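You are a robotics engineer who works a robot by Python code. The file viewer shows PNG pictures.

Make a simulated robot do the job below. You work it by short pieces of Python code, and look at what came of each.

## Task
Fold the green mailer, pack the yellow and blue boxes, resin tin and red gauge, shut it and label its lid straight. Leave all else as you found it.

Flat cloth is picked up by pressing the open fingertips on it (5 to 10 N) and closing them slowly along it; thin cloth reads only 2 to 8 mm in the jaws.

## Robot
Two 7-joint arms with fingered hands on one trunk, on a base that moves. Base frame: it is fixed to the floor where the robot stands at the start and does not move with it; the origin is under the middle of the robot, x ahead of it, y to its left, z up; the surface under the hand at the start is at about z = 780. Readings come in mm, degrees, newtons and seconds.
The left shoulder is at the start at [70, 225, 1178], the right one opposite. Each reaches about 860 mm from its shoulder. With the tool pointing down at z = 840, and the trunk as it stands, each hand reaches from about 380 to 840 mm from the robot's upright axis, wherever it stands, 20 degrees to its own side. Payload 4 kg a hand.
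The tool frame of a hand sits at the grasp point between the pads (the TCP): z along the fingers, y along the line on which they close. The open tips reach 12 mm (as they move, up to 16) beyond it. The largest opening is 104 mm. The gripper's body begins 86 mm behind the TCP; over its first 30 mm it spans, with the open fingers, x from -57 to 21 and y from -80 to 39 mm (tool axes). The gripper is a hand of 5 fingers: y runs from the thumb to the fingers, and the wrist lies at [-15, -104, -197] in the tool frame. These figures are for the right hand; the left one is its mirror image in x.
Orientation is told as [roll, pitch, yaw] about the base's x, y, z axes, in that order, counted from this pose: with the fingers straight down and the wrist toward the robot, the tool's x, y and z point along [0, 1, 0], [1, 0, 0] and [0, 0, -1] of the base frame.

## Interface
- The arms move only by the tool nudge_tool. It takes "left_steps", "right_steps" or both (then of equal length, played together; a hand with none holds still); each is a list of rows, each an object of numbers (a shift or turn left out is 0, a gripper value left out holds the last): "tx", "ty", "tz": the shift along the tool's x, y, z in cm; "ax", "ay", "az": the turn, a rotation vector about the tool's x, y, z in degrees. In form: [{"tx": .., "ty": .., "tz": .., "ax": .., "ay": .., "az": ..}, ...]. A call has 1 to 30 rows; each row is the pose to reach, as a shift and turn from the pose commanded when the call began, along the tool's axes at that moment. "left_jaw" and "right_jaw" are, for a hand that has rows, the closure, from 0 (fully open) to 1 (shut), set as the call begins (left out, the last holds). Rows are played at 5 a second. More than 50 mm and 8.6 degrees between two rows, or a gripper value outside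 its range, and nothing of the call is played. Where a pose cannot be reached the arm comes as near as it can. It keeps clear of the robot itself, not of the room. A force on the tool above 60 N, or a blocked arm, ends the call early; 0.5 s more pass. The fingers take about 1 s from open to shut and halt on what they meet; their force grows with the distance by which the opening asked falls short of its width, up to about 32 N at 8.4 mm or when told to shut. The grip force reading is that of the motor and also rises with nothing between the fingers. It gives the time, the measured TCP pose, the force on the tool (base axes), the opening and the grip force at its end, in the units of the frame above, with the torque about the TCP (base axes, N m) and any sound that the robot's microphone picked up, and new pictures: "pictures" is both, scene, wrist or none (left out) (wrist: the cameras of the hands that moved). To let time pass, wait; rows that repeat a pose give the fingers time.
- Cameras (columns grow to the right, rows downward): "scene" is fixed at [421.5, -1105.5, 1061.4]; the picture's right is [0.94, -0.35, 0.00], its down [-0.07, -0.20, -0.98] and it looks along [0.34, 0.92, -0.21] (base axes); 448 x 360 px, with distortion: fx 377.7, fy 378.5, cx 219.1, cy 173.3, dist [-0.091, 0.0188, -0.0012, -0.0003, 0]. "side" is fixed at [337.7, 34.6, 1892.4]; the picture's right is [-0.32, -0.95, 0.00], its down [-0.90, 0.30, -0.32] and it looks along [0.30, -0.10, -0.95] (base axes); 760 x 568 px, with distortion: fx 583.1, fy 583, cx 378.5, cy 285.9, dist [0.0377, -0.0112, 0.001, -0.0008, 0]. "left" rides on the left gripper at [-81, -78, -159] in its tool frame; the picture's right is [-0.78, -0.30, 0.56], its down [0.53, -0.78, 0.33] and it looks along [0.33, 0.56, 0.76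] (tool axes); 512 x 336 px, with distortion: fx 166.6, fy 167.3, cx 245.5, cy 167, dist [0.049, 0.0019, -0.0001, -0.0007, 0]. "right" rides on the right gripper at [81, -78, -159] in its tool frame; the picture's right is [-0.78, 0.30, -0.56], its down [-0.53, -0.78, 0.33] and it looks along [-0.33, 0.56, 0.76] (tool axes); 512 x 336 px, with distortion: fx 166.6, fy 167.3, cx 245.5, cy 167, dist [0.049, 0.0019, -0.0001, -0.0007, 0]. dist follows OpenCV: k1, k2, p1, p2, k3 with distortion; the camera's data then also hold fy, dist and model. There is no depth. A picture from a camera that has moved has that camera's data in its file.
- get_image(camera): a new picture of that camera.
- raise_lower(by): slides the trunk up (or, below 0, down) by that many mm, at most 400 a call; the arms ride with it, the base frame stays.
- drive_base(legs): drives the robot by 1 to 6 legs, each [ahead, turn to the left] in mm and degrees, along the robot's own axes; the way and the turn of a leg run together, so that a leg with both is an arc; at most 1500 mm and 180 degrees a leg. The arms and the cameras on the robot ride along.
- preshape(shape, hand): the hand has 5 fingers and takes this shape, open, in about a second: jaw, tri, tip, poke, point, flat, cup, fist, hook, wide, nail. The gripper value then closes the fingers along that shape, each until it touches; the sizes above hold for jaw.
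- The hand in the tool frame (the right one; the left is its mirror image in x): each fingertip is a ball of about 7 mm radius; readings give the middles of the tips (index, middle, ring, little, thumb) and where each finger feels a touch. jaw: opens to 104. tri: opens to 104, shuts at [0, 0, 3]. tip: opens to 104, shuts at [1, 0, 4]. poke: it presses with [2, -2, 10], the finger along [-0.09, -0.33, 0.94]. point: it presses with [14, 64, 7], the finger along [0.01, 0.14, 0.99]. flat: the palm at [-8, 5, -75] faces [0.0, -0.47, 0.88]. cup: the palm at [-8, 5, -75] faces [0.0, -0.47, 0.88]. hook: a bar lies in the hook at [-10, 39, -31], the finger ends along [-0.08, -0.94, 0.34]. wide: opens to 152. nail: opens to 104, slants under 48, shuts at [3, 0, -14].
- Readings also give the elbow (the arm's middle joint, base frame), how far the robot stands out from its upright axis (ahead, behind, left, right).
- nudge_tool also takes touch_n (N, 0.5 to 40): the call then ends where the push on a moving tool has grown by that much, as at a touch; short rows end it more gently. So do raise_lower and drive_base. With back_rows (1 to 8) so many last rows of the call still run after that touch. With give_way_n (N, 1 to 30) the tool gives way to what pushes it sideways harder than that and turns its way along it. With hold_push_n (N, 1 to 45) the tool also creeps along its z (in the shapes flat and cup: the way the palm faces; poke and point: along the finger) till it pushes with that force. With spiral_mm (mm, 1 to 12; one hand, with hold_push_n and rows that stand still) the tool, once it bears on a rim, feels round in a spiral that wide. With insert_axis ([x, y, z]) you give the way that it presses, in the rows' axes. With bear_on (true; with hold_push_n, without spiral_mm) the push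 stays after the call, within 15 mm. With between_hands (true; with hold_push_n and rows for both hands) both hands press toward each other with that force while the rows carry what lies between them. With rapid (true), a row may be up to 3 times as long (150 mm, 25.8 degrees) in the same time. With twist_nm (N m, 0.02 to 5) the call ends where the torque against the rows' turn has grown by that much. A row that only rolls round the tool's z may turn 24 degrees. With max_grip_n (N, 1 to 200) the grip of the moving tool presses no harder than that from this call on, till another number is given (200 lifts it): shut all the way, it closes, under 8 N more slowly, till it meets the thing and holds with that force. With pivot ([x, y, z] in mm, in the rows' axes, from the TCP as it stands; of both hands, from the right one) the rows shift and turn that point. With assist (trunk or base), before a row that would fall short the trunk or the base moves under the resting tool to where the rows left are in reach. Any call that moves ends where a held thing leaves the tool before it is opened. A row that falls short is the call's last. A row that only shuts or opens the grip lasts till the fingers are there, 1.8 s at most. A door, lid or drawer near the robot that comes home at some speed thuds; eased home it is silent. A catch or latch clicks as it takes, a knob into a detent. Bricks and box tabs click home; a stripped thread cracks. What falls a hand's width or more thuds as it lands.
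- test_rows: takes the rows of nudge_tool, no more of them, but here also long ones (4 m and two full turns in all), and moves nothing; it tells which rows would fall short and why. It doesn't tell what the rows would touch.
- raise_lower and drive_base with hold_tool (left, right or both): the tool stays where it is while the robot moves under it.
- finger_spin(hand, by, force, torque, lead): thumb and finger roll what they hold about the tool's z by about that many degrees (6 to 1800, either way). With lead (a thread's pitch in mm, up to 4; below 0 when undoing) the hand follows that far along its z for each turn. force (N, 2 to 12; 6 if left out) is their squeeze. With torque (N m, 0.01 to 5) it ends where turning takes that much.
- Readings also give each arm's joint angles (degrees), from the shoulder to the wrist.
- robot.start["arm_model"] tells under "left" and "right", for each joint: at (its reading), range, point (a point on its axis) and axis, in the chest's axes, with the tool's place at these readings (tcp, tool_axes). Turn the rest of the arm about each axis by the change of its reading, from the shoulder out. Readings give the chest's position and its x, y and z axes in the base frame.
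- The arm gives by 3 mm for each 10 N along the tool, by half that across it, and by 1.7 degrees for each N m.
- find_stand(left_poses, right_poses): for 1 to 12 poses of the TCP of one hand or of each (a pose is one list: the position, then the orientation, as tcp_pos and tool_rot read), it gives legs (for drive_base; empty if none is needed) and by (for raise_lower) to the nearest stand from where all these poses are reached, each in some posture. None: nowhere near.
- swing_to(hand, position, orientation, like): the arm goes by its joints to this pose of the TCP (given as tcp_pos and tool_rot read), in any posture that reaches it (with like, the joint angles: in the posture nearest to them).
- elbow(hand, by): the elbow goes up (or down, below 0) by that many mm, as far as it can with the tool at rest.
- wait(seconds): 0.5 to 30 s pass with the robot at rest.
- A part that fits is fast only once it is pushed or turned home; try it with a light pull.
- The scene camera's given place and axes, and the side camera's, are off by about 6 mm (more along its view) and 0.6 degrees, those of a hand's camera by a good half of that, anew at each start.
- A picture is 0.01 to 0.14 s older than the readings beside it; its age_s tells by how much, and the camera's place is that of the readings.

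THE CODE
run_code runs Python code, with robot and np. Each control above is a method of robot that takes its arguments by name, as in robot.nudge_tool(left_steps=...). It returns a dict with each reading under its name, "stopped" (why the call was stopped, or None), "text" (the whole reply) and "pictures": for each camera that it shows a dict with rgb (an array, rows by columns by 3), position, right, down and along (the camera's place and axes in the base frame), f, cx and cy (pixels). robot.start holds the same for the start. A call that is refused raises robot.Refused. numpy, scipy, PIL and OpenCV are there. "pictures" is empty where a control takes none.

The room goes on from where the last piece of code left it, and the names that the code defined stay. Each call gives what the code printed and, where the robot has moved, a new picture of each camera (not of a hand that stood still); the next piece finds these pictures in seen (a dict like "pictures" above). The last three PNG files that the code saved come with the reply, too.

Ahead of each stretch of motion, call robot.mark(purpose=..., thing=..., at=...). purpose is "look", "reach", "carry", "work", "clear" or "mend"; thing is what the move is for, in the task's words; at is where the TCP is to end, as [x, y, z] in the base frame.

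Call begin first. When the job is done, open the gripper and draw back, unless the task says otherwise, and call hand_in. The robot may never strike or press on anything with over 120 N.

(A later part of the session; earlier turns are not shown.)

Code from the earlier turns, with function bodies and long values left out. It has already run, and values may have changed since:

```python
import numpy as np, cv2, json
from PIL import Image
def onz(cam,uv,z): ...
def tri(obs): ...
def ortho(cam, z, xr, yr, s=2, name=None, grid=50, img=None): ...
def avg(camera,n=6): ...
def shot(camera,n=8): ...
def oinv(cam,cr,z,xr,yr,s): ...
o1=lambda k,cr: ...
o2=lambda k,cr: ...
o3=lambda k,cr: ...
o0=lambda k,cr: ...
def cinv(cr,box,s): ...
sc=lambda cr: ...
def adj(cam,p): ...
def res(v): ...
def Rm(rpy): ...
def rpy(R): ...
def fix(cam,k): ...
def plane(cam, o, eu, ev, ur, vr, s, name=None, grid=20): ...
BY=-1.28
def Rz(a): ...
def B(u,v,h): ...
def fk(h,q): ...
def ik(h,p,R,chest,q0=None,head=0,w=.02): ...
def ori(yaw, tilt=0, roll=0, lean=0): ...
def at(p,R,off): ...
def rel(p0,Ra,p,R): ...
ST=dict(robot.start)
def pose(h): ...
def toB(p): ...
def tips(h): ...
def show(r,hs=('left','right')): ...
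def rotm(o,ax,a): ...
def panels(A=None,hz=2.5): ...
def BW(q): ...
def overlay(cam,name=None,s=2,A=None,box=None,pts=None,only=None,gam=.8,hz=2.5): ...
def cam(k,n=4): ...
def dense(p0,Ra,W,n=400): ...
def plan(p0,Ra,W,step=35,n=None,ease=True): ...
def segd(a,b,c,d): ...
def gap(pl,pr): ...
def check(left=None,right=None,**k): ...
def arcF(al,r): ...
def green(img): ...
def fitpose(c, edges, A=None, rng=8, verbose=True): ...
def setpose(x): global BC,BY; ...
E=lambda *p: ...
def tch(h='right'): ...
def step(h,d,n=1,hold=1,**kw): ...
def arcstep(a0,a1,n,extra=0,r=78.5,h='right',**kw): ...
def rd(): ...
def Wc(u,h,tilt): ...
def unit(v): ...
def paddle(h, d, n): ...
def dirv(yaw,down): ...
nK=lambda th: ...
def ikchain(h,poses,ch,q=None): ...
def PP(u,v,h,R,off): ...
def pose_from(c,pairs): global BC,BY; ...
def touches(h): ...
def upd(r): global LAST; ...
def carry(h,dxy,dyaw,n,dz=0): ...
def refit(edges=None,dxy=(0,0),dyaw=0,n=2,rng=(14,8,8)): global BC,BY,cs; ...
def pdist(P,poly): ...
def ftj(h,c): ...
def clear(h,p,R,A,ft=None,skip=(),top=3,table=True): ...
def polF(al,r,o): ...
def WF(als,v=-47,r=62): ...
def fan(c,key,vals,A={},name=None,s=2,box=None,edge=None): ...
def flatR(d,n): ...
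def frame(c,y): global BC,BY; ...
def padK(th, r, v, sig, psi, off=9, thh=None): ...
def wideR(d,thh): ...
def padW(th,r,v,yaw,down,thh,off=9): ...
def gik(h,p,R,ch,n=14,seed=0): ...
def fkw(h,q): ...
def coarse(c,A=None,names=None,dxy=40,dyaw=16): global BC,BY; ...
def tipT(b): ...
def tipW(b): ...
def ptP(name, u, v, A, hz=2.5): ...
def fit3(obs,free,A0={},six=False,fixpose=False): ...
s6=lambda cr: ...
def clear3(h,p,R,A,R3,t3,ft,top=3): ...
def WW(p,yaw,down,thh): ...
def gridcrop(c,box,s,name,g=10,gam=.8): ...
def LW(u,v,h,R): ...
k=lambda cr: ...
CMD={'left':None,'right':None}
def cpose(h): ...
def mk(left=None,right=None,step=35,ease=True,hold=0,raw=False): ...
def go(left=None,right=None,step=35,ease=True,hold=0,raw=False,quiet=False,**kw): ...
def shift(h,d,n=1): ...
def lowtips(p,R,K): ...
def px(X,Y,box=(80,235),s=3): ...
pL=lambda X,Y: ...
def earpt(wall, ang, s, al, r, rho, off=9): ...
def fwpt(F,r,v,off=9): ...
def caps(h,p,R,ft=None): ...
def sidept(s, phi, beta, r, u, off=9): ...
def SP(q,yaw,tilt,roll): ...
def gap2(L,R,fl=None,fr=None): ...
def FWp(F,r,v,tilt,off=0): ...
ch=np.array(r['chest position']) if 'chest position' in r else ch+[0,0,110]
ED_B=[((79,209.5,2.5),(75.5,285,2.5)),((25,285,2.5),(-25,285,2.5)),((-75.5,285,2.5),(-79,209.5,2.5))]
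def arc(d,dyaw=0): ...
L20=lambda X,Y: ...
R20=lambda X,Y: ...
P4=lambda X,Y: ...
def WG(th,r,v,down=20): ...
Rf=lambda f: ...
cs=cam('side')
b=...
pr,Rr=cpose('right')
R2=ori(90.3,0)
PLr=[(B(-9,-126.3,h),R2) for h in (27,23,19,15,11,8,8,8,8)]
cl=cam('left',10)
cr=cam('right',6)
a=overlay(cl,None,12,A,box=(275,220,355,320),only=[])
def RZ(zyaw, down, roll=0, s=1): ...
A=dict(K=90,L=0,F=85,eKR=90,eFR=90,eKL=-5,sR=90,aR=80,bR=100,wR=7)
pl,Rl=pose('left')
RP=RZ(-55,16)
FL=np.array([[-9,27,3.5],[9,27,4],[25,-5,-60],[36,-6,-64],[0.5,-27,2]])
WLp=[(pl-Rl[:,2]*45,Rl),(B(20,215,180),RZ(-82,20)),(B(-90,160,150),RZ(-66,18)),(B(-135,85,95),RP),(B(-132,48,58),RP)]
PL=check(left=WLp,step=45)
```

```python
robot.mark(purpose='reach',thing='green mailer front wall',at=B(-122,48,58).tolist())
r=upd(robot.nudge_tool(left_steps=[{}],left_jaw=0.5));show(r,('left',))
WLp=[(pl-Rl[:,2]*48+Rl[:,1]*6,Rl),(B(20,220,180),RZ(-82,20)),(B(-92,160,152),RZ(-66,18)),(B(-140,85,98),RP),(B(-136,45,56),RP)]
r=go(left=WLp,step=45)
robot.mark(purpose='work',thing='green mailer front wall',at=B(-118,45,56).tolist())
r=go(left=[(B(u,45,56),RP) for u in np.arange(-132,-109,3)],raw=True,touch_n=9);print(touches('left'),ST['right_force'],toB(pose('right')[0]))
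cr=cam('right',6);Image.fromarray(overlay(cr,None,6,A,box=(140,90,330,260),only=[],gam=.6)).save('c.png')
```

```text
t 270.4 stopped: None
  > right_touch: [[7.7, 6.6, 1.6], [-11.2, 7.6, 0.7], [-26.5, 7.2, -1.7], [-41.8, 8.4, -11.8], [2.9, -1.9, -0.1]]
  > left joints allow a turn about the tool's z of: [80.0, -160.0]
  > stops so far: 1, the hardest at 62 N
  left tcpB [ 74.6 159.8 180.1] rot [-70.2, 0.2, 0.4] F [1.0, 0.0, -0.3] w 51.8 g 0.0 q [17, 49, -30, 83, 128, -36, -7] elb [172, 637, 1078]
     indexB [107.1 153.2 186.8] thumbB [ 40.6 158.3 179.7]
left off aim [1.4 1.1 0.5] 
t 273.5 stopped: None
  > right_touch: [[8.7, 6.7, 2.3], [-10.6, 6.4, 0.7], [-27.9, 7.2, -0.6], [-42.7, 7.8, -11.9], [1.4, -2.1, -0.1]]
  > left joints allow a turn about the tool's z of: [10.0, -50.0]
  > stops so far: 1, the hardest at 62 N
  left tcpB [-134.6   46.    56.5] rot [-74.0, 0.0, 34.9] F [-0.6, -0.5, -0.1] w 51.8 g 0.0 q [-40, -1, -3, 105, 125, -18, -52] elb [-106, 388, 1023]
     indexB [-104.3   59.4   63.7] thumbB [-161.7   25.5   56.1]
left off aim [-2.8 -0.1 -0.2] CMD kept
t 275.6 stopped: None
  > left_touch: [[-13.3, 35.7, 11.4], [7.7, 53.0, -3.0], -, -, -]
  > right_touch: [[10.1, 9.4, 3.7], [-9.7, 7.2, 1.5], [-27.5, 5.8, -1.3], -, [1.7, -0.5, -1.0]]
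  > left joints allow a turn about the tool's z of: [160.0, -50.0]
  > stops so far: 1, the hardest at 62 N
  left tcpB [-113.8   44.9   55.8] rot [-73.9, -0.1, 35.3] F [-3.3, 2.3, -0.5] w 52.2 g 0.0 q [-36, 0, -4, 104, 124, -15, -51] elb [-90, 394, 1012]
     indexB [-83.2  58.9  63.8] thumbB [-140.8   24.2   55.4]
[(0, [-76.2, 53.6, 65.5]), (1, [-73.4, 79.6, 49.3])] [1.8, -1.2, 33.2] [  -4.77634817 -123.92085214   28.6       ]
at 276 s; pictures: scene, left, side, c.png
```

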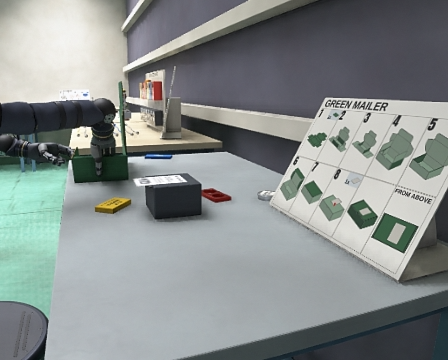

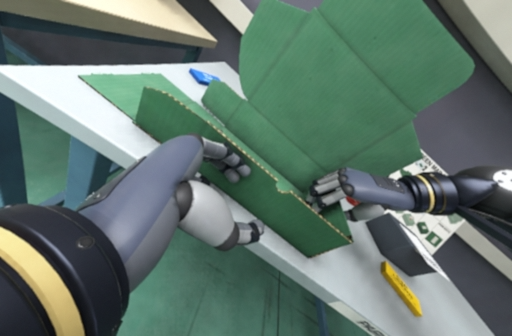

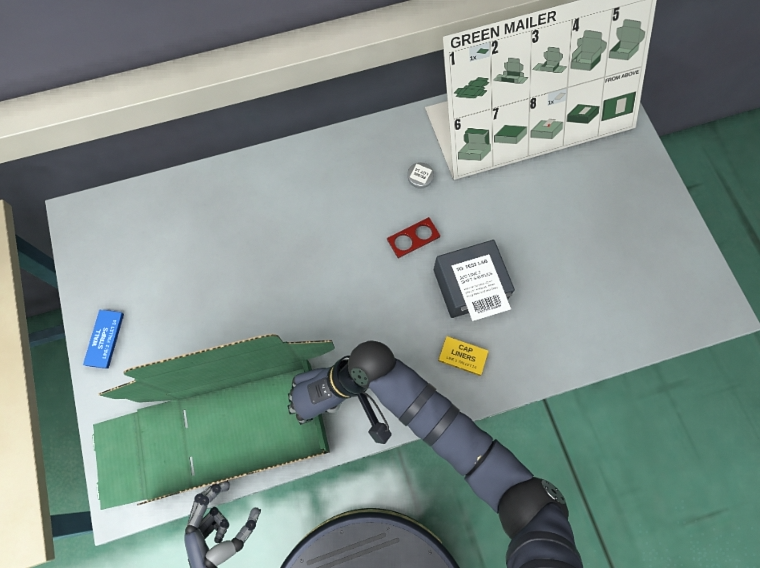

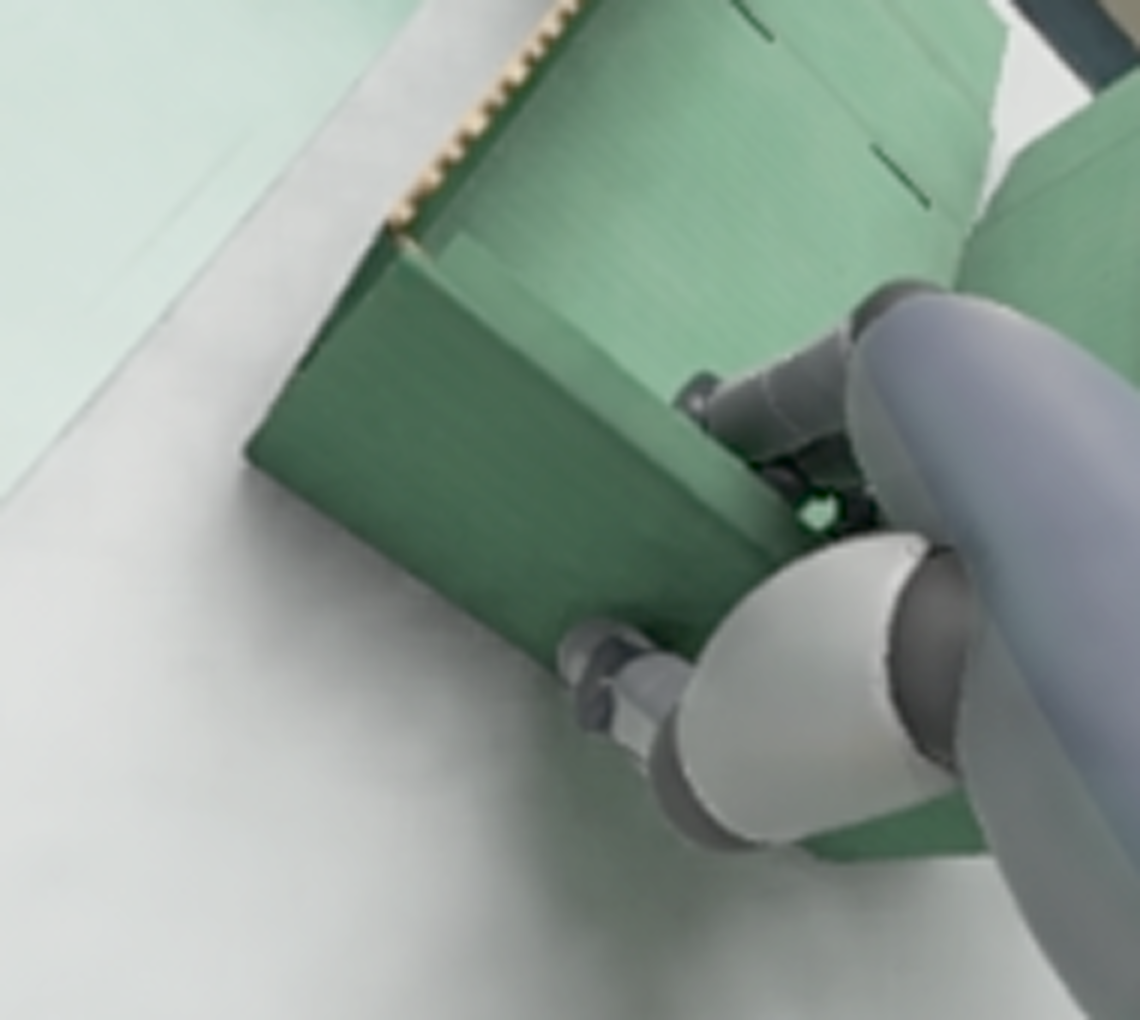

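```python
Q=Rz(-5);pv=B(-7,-124,0);BCn=pv+Q@(B(0,0,0)-pv);frame(BCn[:2],BY-5)
refit(ED_B,n=8,rng=(14,10,8,8))
print(touches('right'),toB(pose('right')[0]))
A=dict(K=90,L=-1,F=87,eKR=90,eFR=90,eKL=-5,sR=90,aR=80,bR=100,wR=7)
Image.fromarray(overlay(cs,None,3,A,box=(80,235,460,568))).save('a.png')
cr=cam('right',6);Image.fromarray(overlay(cr,None,6,A,box=(140,90,330,260),only=['sR','aR','F'],gam=.6,hz=0)).save('c.png')
cl=cam('left',6);Image.fromarray(overlay(cl,None,6,A,box=(250,130,420,290),only=['sR','aR','F'],gam=.7,hz=0)).save('b.png')
FC=np.array([[-8,9,3],[9,9,3],[25,-4,-64],[36,-5,-69],[0.5,-9,2.5]]);RHp=pose('right')
for yw in (-25,-15,0):
  for ti in (38,45):
    R=ori(yw,ti);p=at(B(-64,-122,89),R,FC[4]);print(yw,ti,toB(p).round(),gap2((p,R),RHp,FC,None),clear('left',p,R,A,ft=FC,top=3))
```

```text
du,dv [0.13 0.03] dyaw 0.02 n 27 rms 0.19
du,dv [-0.  0.] dyaw -0.0 n 27 rms 0.19
pose [507.3 230.7   0. ] -4.29 table edge u -116.8 -105.8
[(0, [-17.3, -117.9, 24.9]), (1, [2.6, -118.7, 27.4]), (2, [20.4, -118.8, 30.5]), (4, [-8.2, -127.3, 29.6])] [  -6.56785366 -126.61516667   28.6       ]
-25 38 [ -59. -125.   97.] (4.9, 'f1b', 'palm2') [(-0.9, 'thumb', 'aR'), (-0.9, 'thumb', 'bR'), (0.7, 'thumb', 'sR')]
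-25 45 [ -60. -124.   97.] (8.2, 'f1b', 'palm2') [(-0.9, 'thumb', 'aR'), (-0.9, 'thumb', 'bR'), (0.7, 'thumb', 'sR')]
-15 38 [ -59. -124.   97.] (4.7, 'f1b', 'palm2') [(-0.9, 'thumb', 'aR'), (-0.9, 'thumb', 'bR'), (0.7, 'thumb', 'sR')]
-15 45 [ -60. -124.   97.] (8.3, 'f1b', 'palm2') [(-0.9, 'thumb', 'aR'), (-0.9, 'thumb', 'bR'), (0.7, 'thumb', 'sR')]
0 38 [ -58. -123.   97.] (5.9, 'f1b', 'palm2') [(-0.9, 'thumb', 'aR'), (-0.9, 'thumb', 'bR'), (0.7, 'thumb', 'sR')]
0 45 [ -59. -123.   97.] (9.7, 'f1b', 'palm2') [(-0.9, 'thumb', 'aR'), (-0.9, 'thumb', 'bR'), (0.7, 'thumb', 'sR')]
at 276 s; pictures: a.png, c.png, b.png
```

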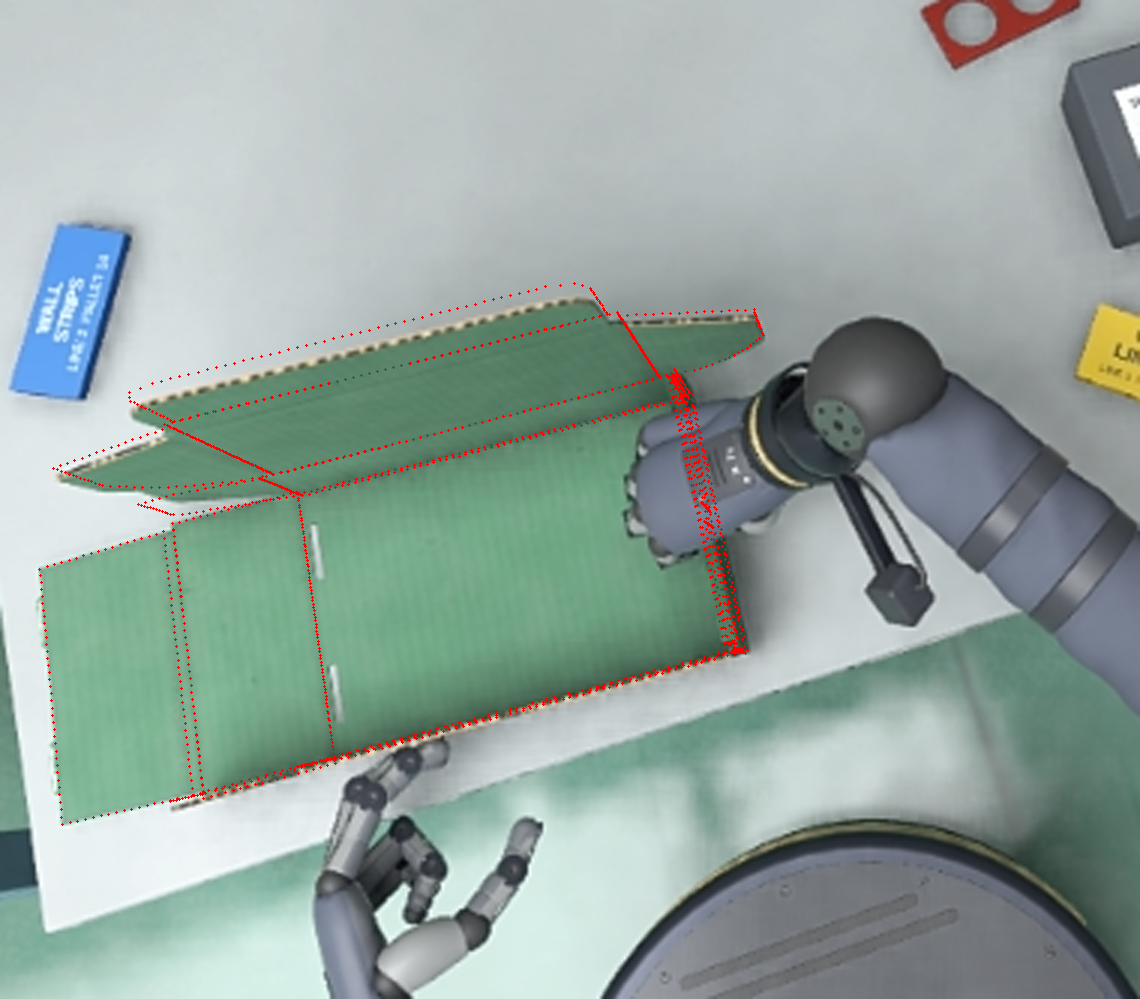

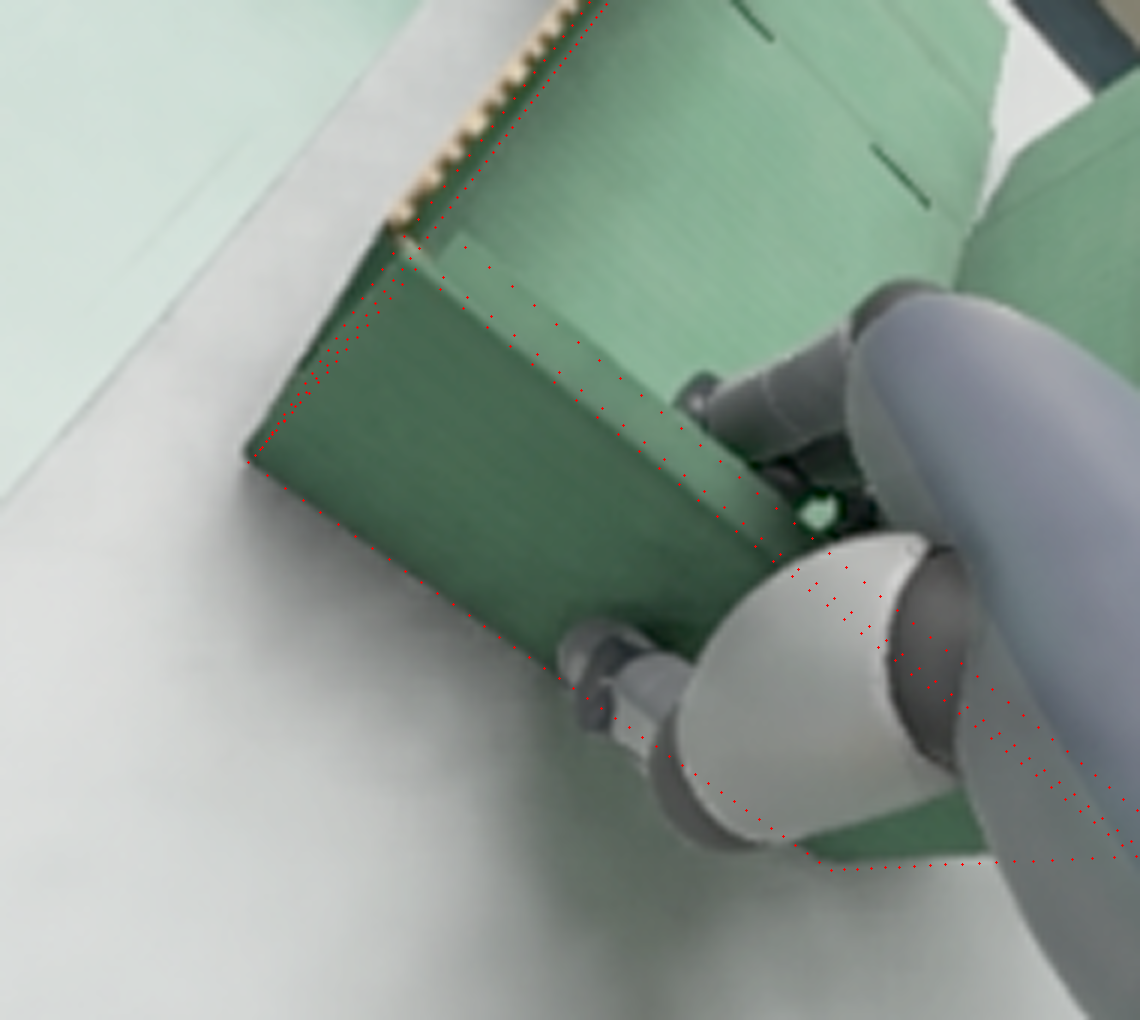

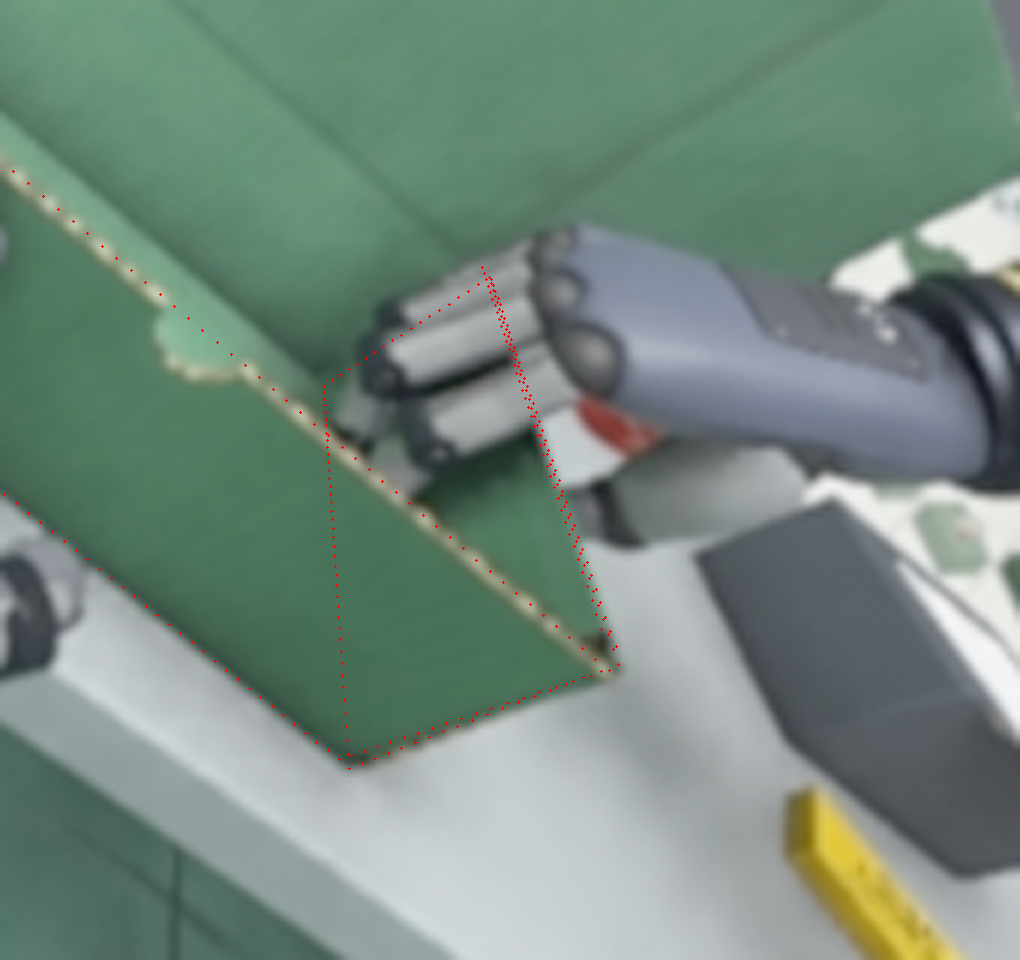

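```python
import inspect
cs=cam('side');cl=cam('left');cr=cam('right');cc=cam('scene')
print(LAST['text'])
overlay(cs,'s.png',2,None,(130,200,560,568),only=[])
overlay(cl,'l.png',2,None,None,only=[])
overlay(cr,'r.png',2,None,None,only=[])
```

```text
t: 275.6
left_tcp_pos: [382.2, 273.7, 835.8]
left_tool_rot: [-73.9, -0.1, 35.3]
left_force: [-3.3, 2.3, -0.5]
left_wrist_torque: [0.0, 0.03, 0.15]
left_grip_width: 52.2
left_grasp_force: 0.0
left_shape: tri
left_fingertips: [[-9.4, 33.0, 3.8], [8.8, 35.1, 4.3], [24.2, -7.6, -54.8], [35.5, -8.4, -61.3], [0.0, -34.0, 1.4]]
left_touch: [[-13.3, 35.7, 11.4], [7.7, 53.0, -3.0], -, -, -]
left_joint angles: [-36.3, -0.2, -4.3, 103.9, 124.1, -14.8, -50.6]
left_elbow: [-90.1, 394.3, 1012.2]
right_tcp_pos: [491.3, 104.9, 808.6]
right_tool_rot: [-1.0, -1.2, 90.1]
right_force: [1.8, -1.2, 33.2]
right_wrist_torque: [0.19, 0.08, -0.03]
right_grip_width: 15.3
right_grasp_force: 32.2
right_shape: wide
right_fingertips: [[8.2, 11.7, 3.2], [-11.2, 12.4, 0.3], [-27.4, 9.9, 0.0], [-42.2, 11.5, -12.0], [2.6, -4.8, -1.2]]
right_touch: [[10.1, 9.4, 3.7], [-9.7, 7.2, 1.5], [-27.5, 5.8, -1.3], -, [1.7, -0.5, -1.0]]
right_joint angles: [24.1, 19.9, -36.5, 82.7, 63.0, -72.5, -64.3]
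right_elbow: [229.8, -156.8, 1013.3]
left joints allow a turn about the tool's z of: [160.0, -50.0]
trunk travel left (down, up): [-784.0, 156.0]
robot x, y, heading: [17.7, 170.1, 0.3]
stands out: [533.0, 270.0, 308.0, 404.0]
chest position: [16.3, 171.9, 1289.1]
chest axes: [[1.0, 0.0007, 0.0033], [-0.0007, 1.0, -0.0004], [-0.0033, 0.0004, 1.0]]
stops so far: 1, the hardest at 62 N
at 276 s; pictures: s.png, l.png, r.png
```

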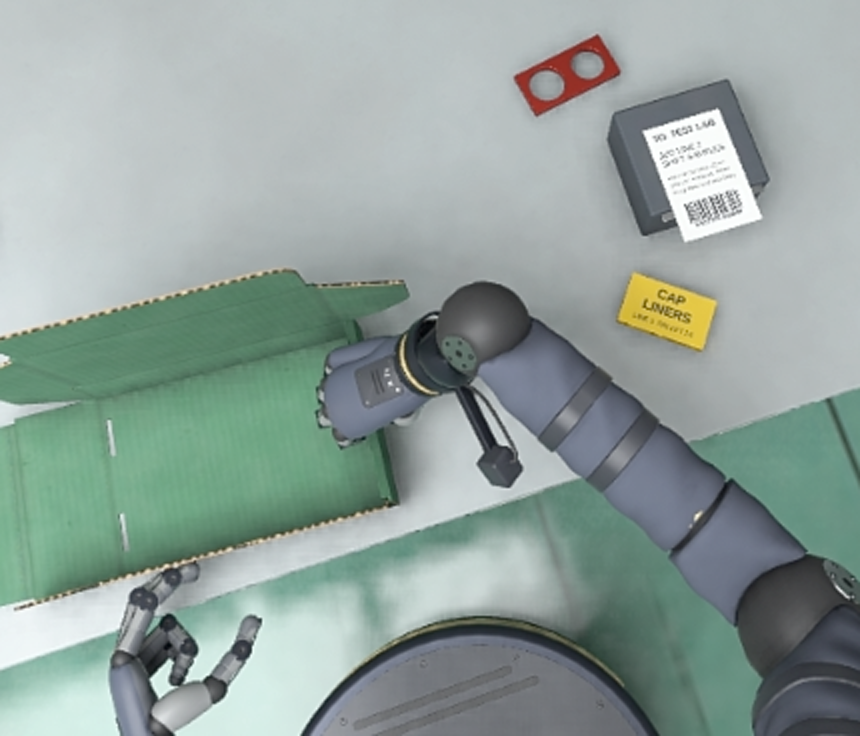

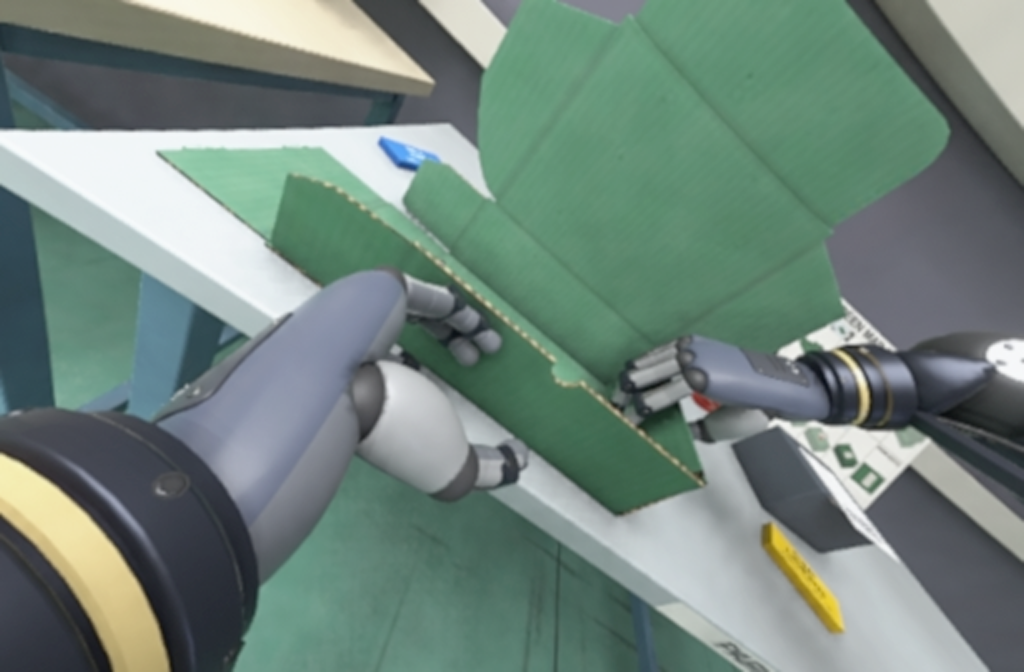

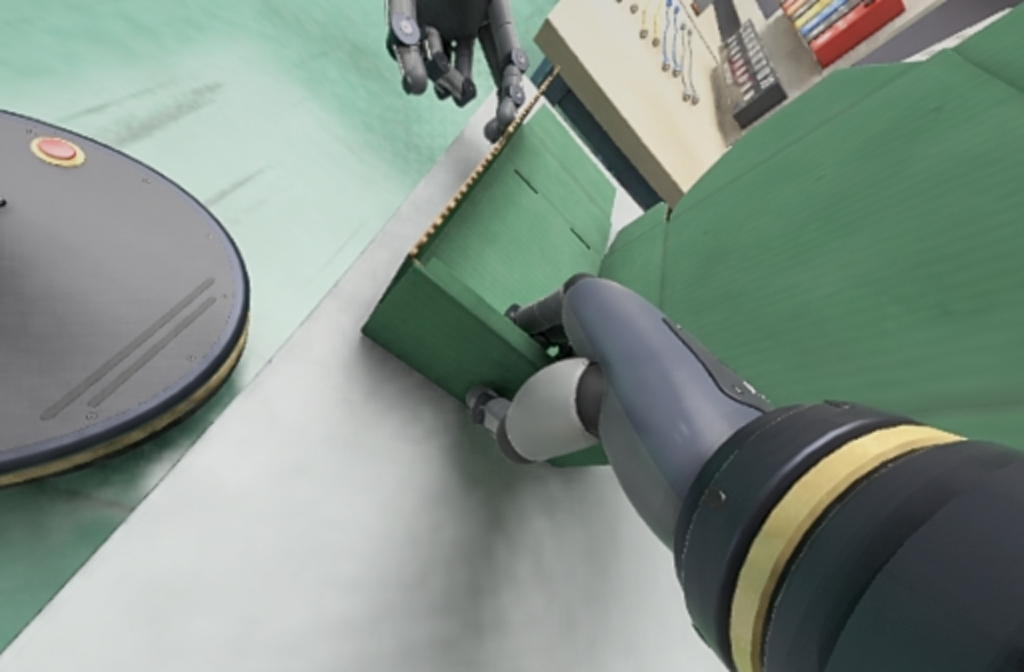

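```python
A1=dict(F=87,K=90,L=1,eFR=90,eKR=90,sR=90,aR=80,bR=100,eKL=-7)
R=ori(-12,45)
tp=lambda u,v,h,R=R:(at(B(u,v,h),R,FC[4]),R)
p0,R0_=cpose('left')
W=[(p0+Rz(BY)@np.array([-12,-8,45.]),RZ(-45,25)),(B(-95,-40,125),ori(-20,52,0)),tp(-67,-122,104)]
print(toB(p0))
PL=check(left=W)
for p,Rr in PL['left']:
    print(toB(p).round(),rpy(Rr).round(),clear('left',p,Rr,A1,FC,top=2),gap2((p,Rr),pose('right'),FC,None))
for h in (89,76):
    print(h,clear('left',*tp(-67,-122,h),A1,FC,top=3),gap2(tp(-67,-122,h),pose('right'),FC,None))
```

```text
[-125.2300945    33.81235932   56.        ]
rows 16 hand gap (-0.4, 'f1b', 'palm2')
every row is in reach
left fingertips at the last pose, as now bent (base frame): [[458.0, 95.0, 911.0], [464.0, 112.0, 913.0], [400.0, 147.0, 926.0], [398.0, 159.0, 930.0], [413.0, 117.0, 866.0]]
[-130.   31.   72.] [-71.   0.  37.] [(19.4, 'f1a', 'F'), (21.4, 'f1b', 'F')] (138.0, 'f0b', 'f0a')
[-137.   26.  100.] [-66.   0.  40.] [(37.5, 'f1a', 'F'), (38.6, 'f1b', 'F')] (143.8, 'f0b', 'f0a')
[-137.   21.  106.] [-63.  -6.  38.] [(39.8, 'f1b', 'F'), (43.0, 'f1a', 'F')] (140.2, 'f0b', 'f0a')
[-135.   17.  110.] [-60. -12.  35.] [(40.3, 'f1b', 'F'), (46.5, 'f0b', 'F')] (136.4, 'f0b', 'f0a')
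[-133.   13.  114.] [-56. -19.  32.] [(40.6, 'f1b', 'F'), (48.3, 'f0b', 'F')] (132.2, 'f0b', 'f0a')
[-130.    8.  117.] [-53. -25.  28.] [(40.8, 'f1b', 'F'), (49.4, 'f0b', 'F')] (127.4, 'f0b', 'f0a')
[-127.    4.  119.] [-48. -31.  24.] [(40.8, 'f1b', 'F'), (47.9, 'thumb', 'F')] (122.0, 'f0b', 'f0a')
[-122.   -1.  121.] [-43. -36.  18.] [(40.8, 'f1b', 'F'), (45.3, 'thumb', 'F')] (115.7, 'f0b', 'f0a')
[-118.   -6.  123.] [-36. -41.  12.] [(40.8, 'f1b', 'F'), (42.3, 'thumb', 'F')] (108.4, 'f0b', 'palm2')
[-113.  -13.  124.] [-29. -45.   4.] [(39.0, 'thumb', 'F'), (40.9, 'f1b', 'F')] (99.9, 'f0b', 'palm2')
[-107.  -21.  125.] [-20. -49.  -5.] [(35.6, 'thumb', 'F'), (41.3, 'f1b', 'F')] (90.2, 'f0b', 'palm2')
[-101.  -30.  125.] [ -9. -51. -15.] [(32.4, 'thumb', 'F'), (41.9, 'f1b', 'F')] (79.3, 'f0b', 'palm2')
[-93. -44. 125.] [ -0. -51. -23.] [(29.3, 'thumb', 'F'), (42.5, 'f0b', 'F')] (64.6, 'f0b', 'palm2')
[-80. -76. 120.] [ -0. -48. -20.] [(23.4, 'thumb', 'F'), (38.6, 'f0b', 'F')] (37.7, 'f0b', 'palm2')
[ -69. -108.  115.] [ -0. -46. -17.] [(19.9, 'thumb', 'aR'), (19.9, 'thumb', 'bR')] (17.7, 'f1b', 'palm2')
[ -63. -123.  112.] [  0. -45. -16.] [(14.0, 'thumb', 'aR'), (14.0, 'thumb', 'bR')] (12.3, 'f1b', 'palm2')
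89 [(-0.9, 'thumb', 'aR'), (-0.9, 'thumb', 'bR'), (0.7, 'thumb', 'sR')] (11.5, 'f1b', 'palm2')
76 [(-9.5, 'thumb', 'aR'), (-9.2, 'thumb', 'bR'), (-8.8, 'thumb', 'eFR')] (10.7, 'f1b', 'palm2')
at 276 s; pictures: scene, side
```

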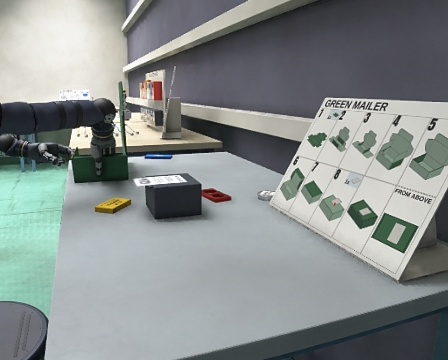

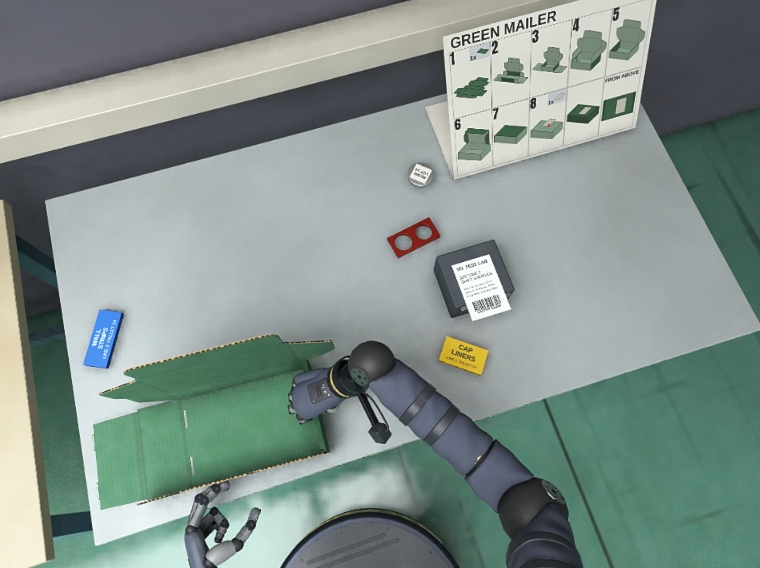

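```python
W=[(p0+Rz(BY)@np.array([-10,-10,42.]),RZ(-45,25)),(B(-95,-40,122),ori(-20,52,0)),tp(-67,-122,100)]
robot.mark(purpose='reach',thing='top of the right inner wall of the green mailer',at=tp(-67,-122,100)[0].round().tolist())
r=go(left=W,left_jaw=.95)
print(LAST['left_fingertips'])
cl=cam('left');cr=cam('right')
overlay(cr,'r.png',4,A1,(150,90,330,240),only=['sR','aR','F'],pts=tips('left'))
overlay(cl,'l.png',3,A1,(120,80,400,300),only=[],pts=tips('left'))
```

```text
left off aim [-13.1  40.3   7.3] 
t 279.4 stopped: None
  > left hand out of reach, approached as far as the arm can: row 15 (row 15: the arm would meet the robot's body; short by 25.0 mm and 2.0 degrees)
  > right_touch: [[8.9, 9.3, 3.1], [-10.6, 8.0, 0.5], [-26.2, 6.3, -0.6], -, [1.8, -1.0, -0.9]]
  > left joints allow a turn about the tool's z of: [0.0, -10.0]
  > stops so far: 1, the hardest at 62 N
  left tcpB [-78.6 -84.2 115.4] rot [-0.2, -47.5, -19.4] F [0.5, 0.1, -0.3] w 6.3 g 0.1 q [-31, -7, -24, 111, 66, 0, -84] elb [-60, 345, 1000]
     indexB [-71.9 -95.8 120.4] thumbB [-83.9 -82.9 105.8]
[[-9.4, 10.1, 3.7], [8.6, 9.3, 4.1], [25.1, -6.7, -56.0], [35.5, -8.4, -61.3], [-0.1, -10.7, 2.5]]
at 279 s; pictures: scene, left, side, r.png, l.png
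```

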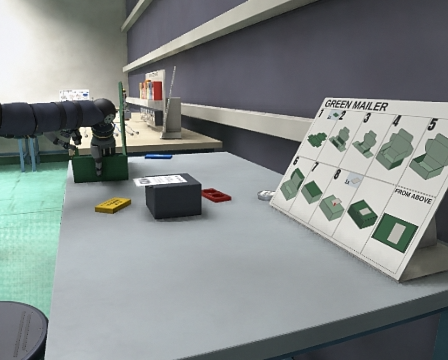

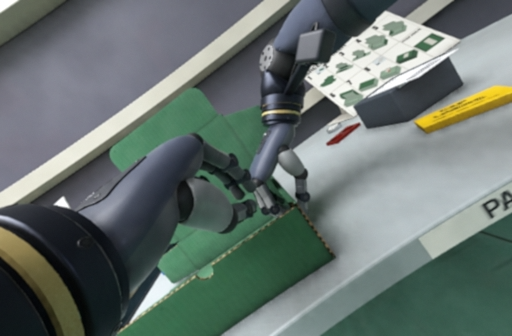

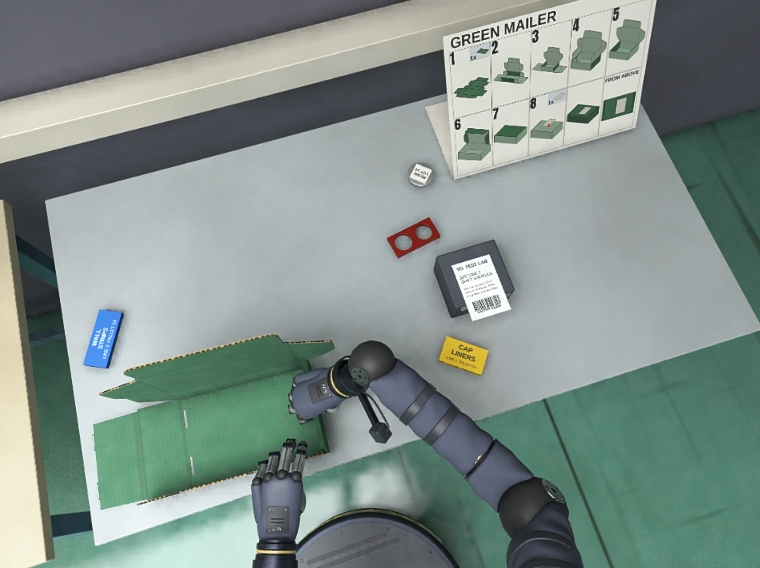

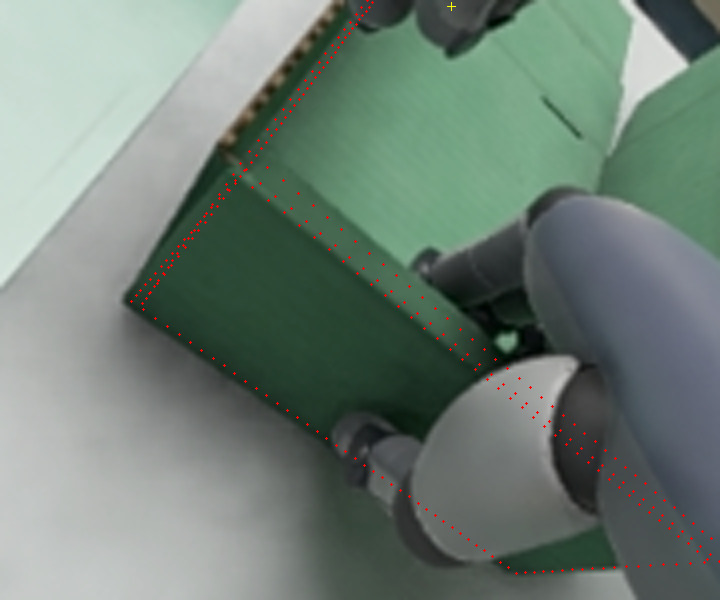

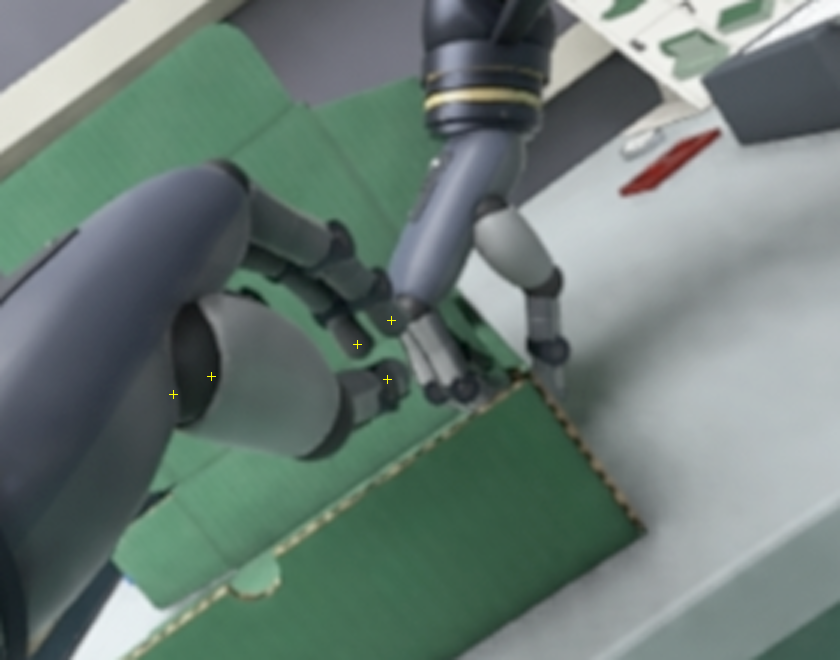

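```python
CMD['left']=None
FC2=np.array(LAST['left_fingertips'])
for yaw,tilt,roll in[(-35,45,0),(-50,45,0),(-50,30,0),(-65,45,0),(-65,30,0),(-40,25,0),(-80,45,0)]:
    R=ori(yaw,tilt,roll);tq=lambda u,v,h:(at(B(u,v,h),R,FC2[4]),R)
    W=[tq(-68,-122,102),tq(-68,-122,75)]
    PL,rows=mk(left=W)
    print(yaw,tilt,len(PL['left']),gap2(tq(-68,-122,89),pose('right'),FC2,None),clear('left',*tq(-68,-122,89),A1,FC2,top=3,skip=('aR','bR','sR')),robot.test_rows(**rows)['text'].split('\n')[0])
```

```text
-35 45 5 (11.1, 'f1b', 'palm2') [(3.1, 'thumb', 'eFR'), (5.7, 'thumb', 'F'), (17.4, 'f1b', 'eFR')] every row is in reach
-50 45 7 (11.5, 'f2a', 'palm2') [(3.1, 'thumb', 'eFR'), (6.5, 'thumb', 'F'), (17.8, 'f1b', 'eFR')] every row is in reach
-50 30 7 (0.9, 'f2a', 'palm2') [(3.1, 'thumb', 'eFR'), (9.1, 'thumb', 'F'), (14.1, 'f1b', 'eFR')] every row is in reach
-65 45 9 (7.7, 'f3a', 'palm2') [(3.1, 'thumb', 'eFR'), (7.9, 'thumb', 'F'), (17.5, 'thumb0', 'F')] every row is in reach
-65 30 9 (0.1, 'f2a', 'palm2') [(3.1, 'thumb', 'eFR'), (9.8, 'thumb', 'F'), (15.7, 'f1b', 'eFR')] every row is in reach
-40 25 7 (-1.5, 'f2a', 'palm2') [(3.1, 'thumb', 'eFR'), (9.2, 'thumb', 'F'), (11.8, 'f1b', 'eFR')] every row is in reach
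-80 45 11 (2.3, 'f3a', 'palm2') [(3.1, 'thumb', 'eFR'), (9.7, 'thumb', 'F'), (15.2, 'thumb0', 'F')] every row is in reach
at 279 s; pictures: scene, side
```

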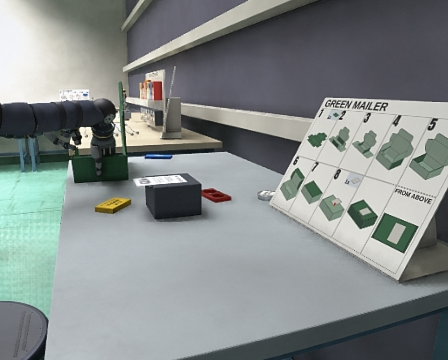

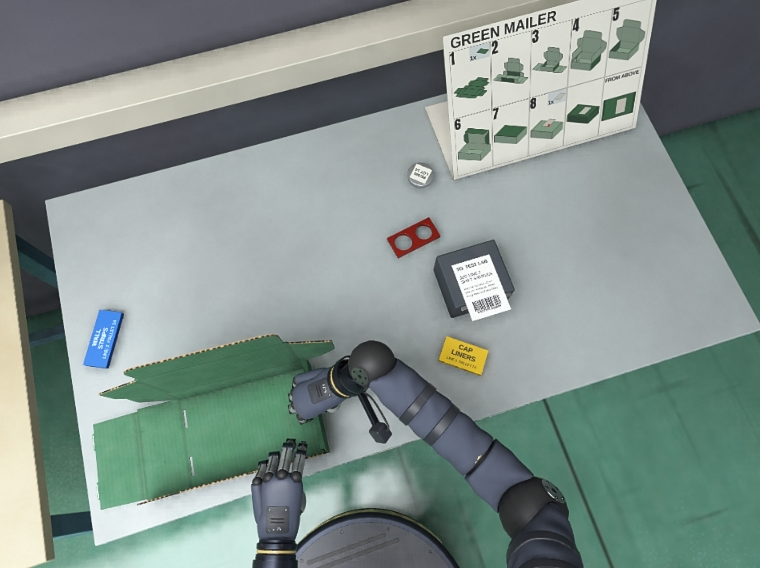

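```python
R=ori(-45,47,0);tq=lambda u,v,h:(at(B(u,v,h),R,FC2[4]),R)
robot.mark(purpose='reach',thing='top of the right inner wall of the green mailer',at=tq(-67,-121.5,97)[0].round().tolist())
r=go(left=[tq(-70,-112,106),tq(-67,-121.5,97)])
cl=cam('left');cr=cam('right')
overlay(cr,'r.png',4,A1,(150,70,330,220),only=['sR','aR'],pts=tips('left'))
overlay(cl,'l.png',3,A1,(120,80,400,300),only=['sR','aR'],pts=tips('left'))
```

```text
left off aim [-0.6 -2.  -0.2] 
t 281.7 stopped: None
  > right_touch: [[8.7, 9.0, 3.7], [-9.8, 8.1, 0.4], [-27.9, 6.9, -0.9], -, [3.0, -1.4, -1.3]]
  > left joints allow a turn about the tool's z of: [290.0, -20.0]
  > stops so far: 1, the hardest at 62 N
  left tcpB [ -63.5 -127.4  106.3] rot [0.3, -47.2, -49.2] F [-0.8, -1.4, -0.5] w 6.3 g 0.0 q [-9, 14, -35, 104, 73, -14, -68] elb [55, 464, 969]
     indexB [ -63.3 -140.8  111.2] thumbB [ -67.4 -123.6   96.8]
at 282 s; pictures: scene, left, side, r.png, l.png
```

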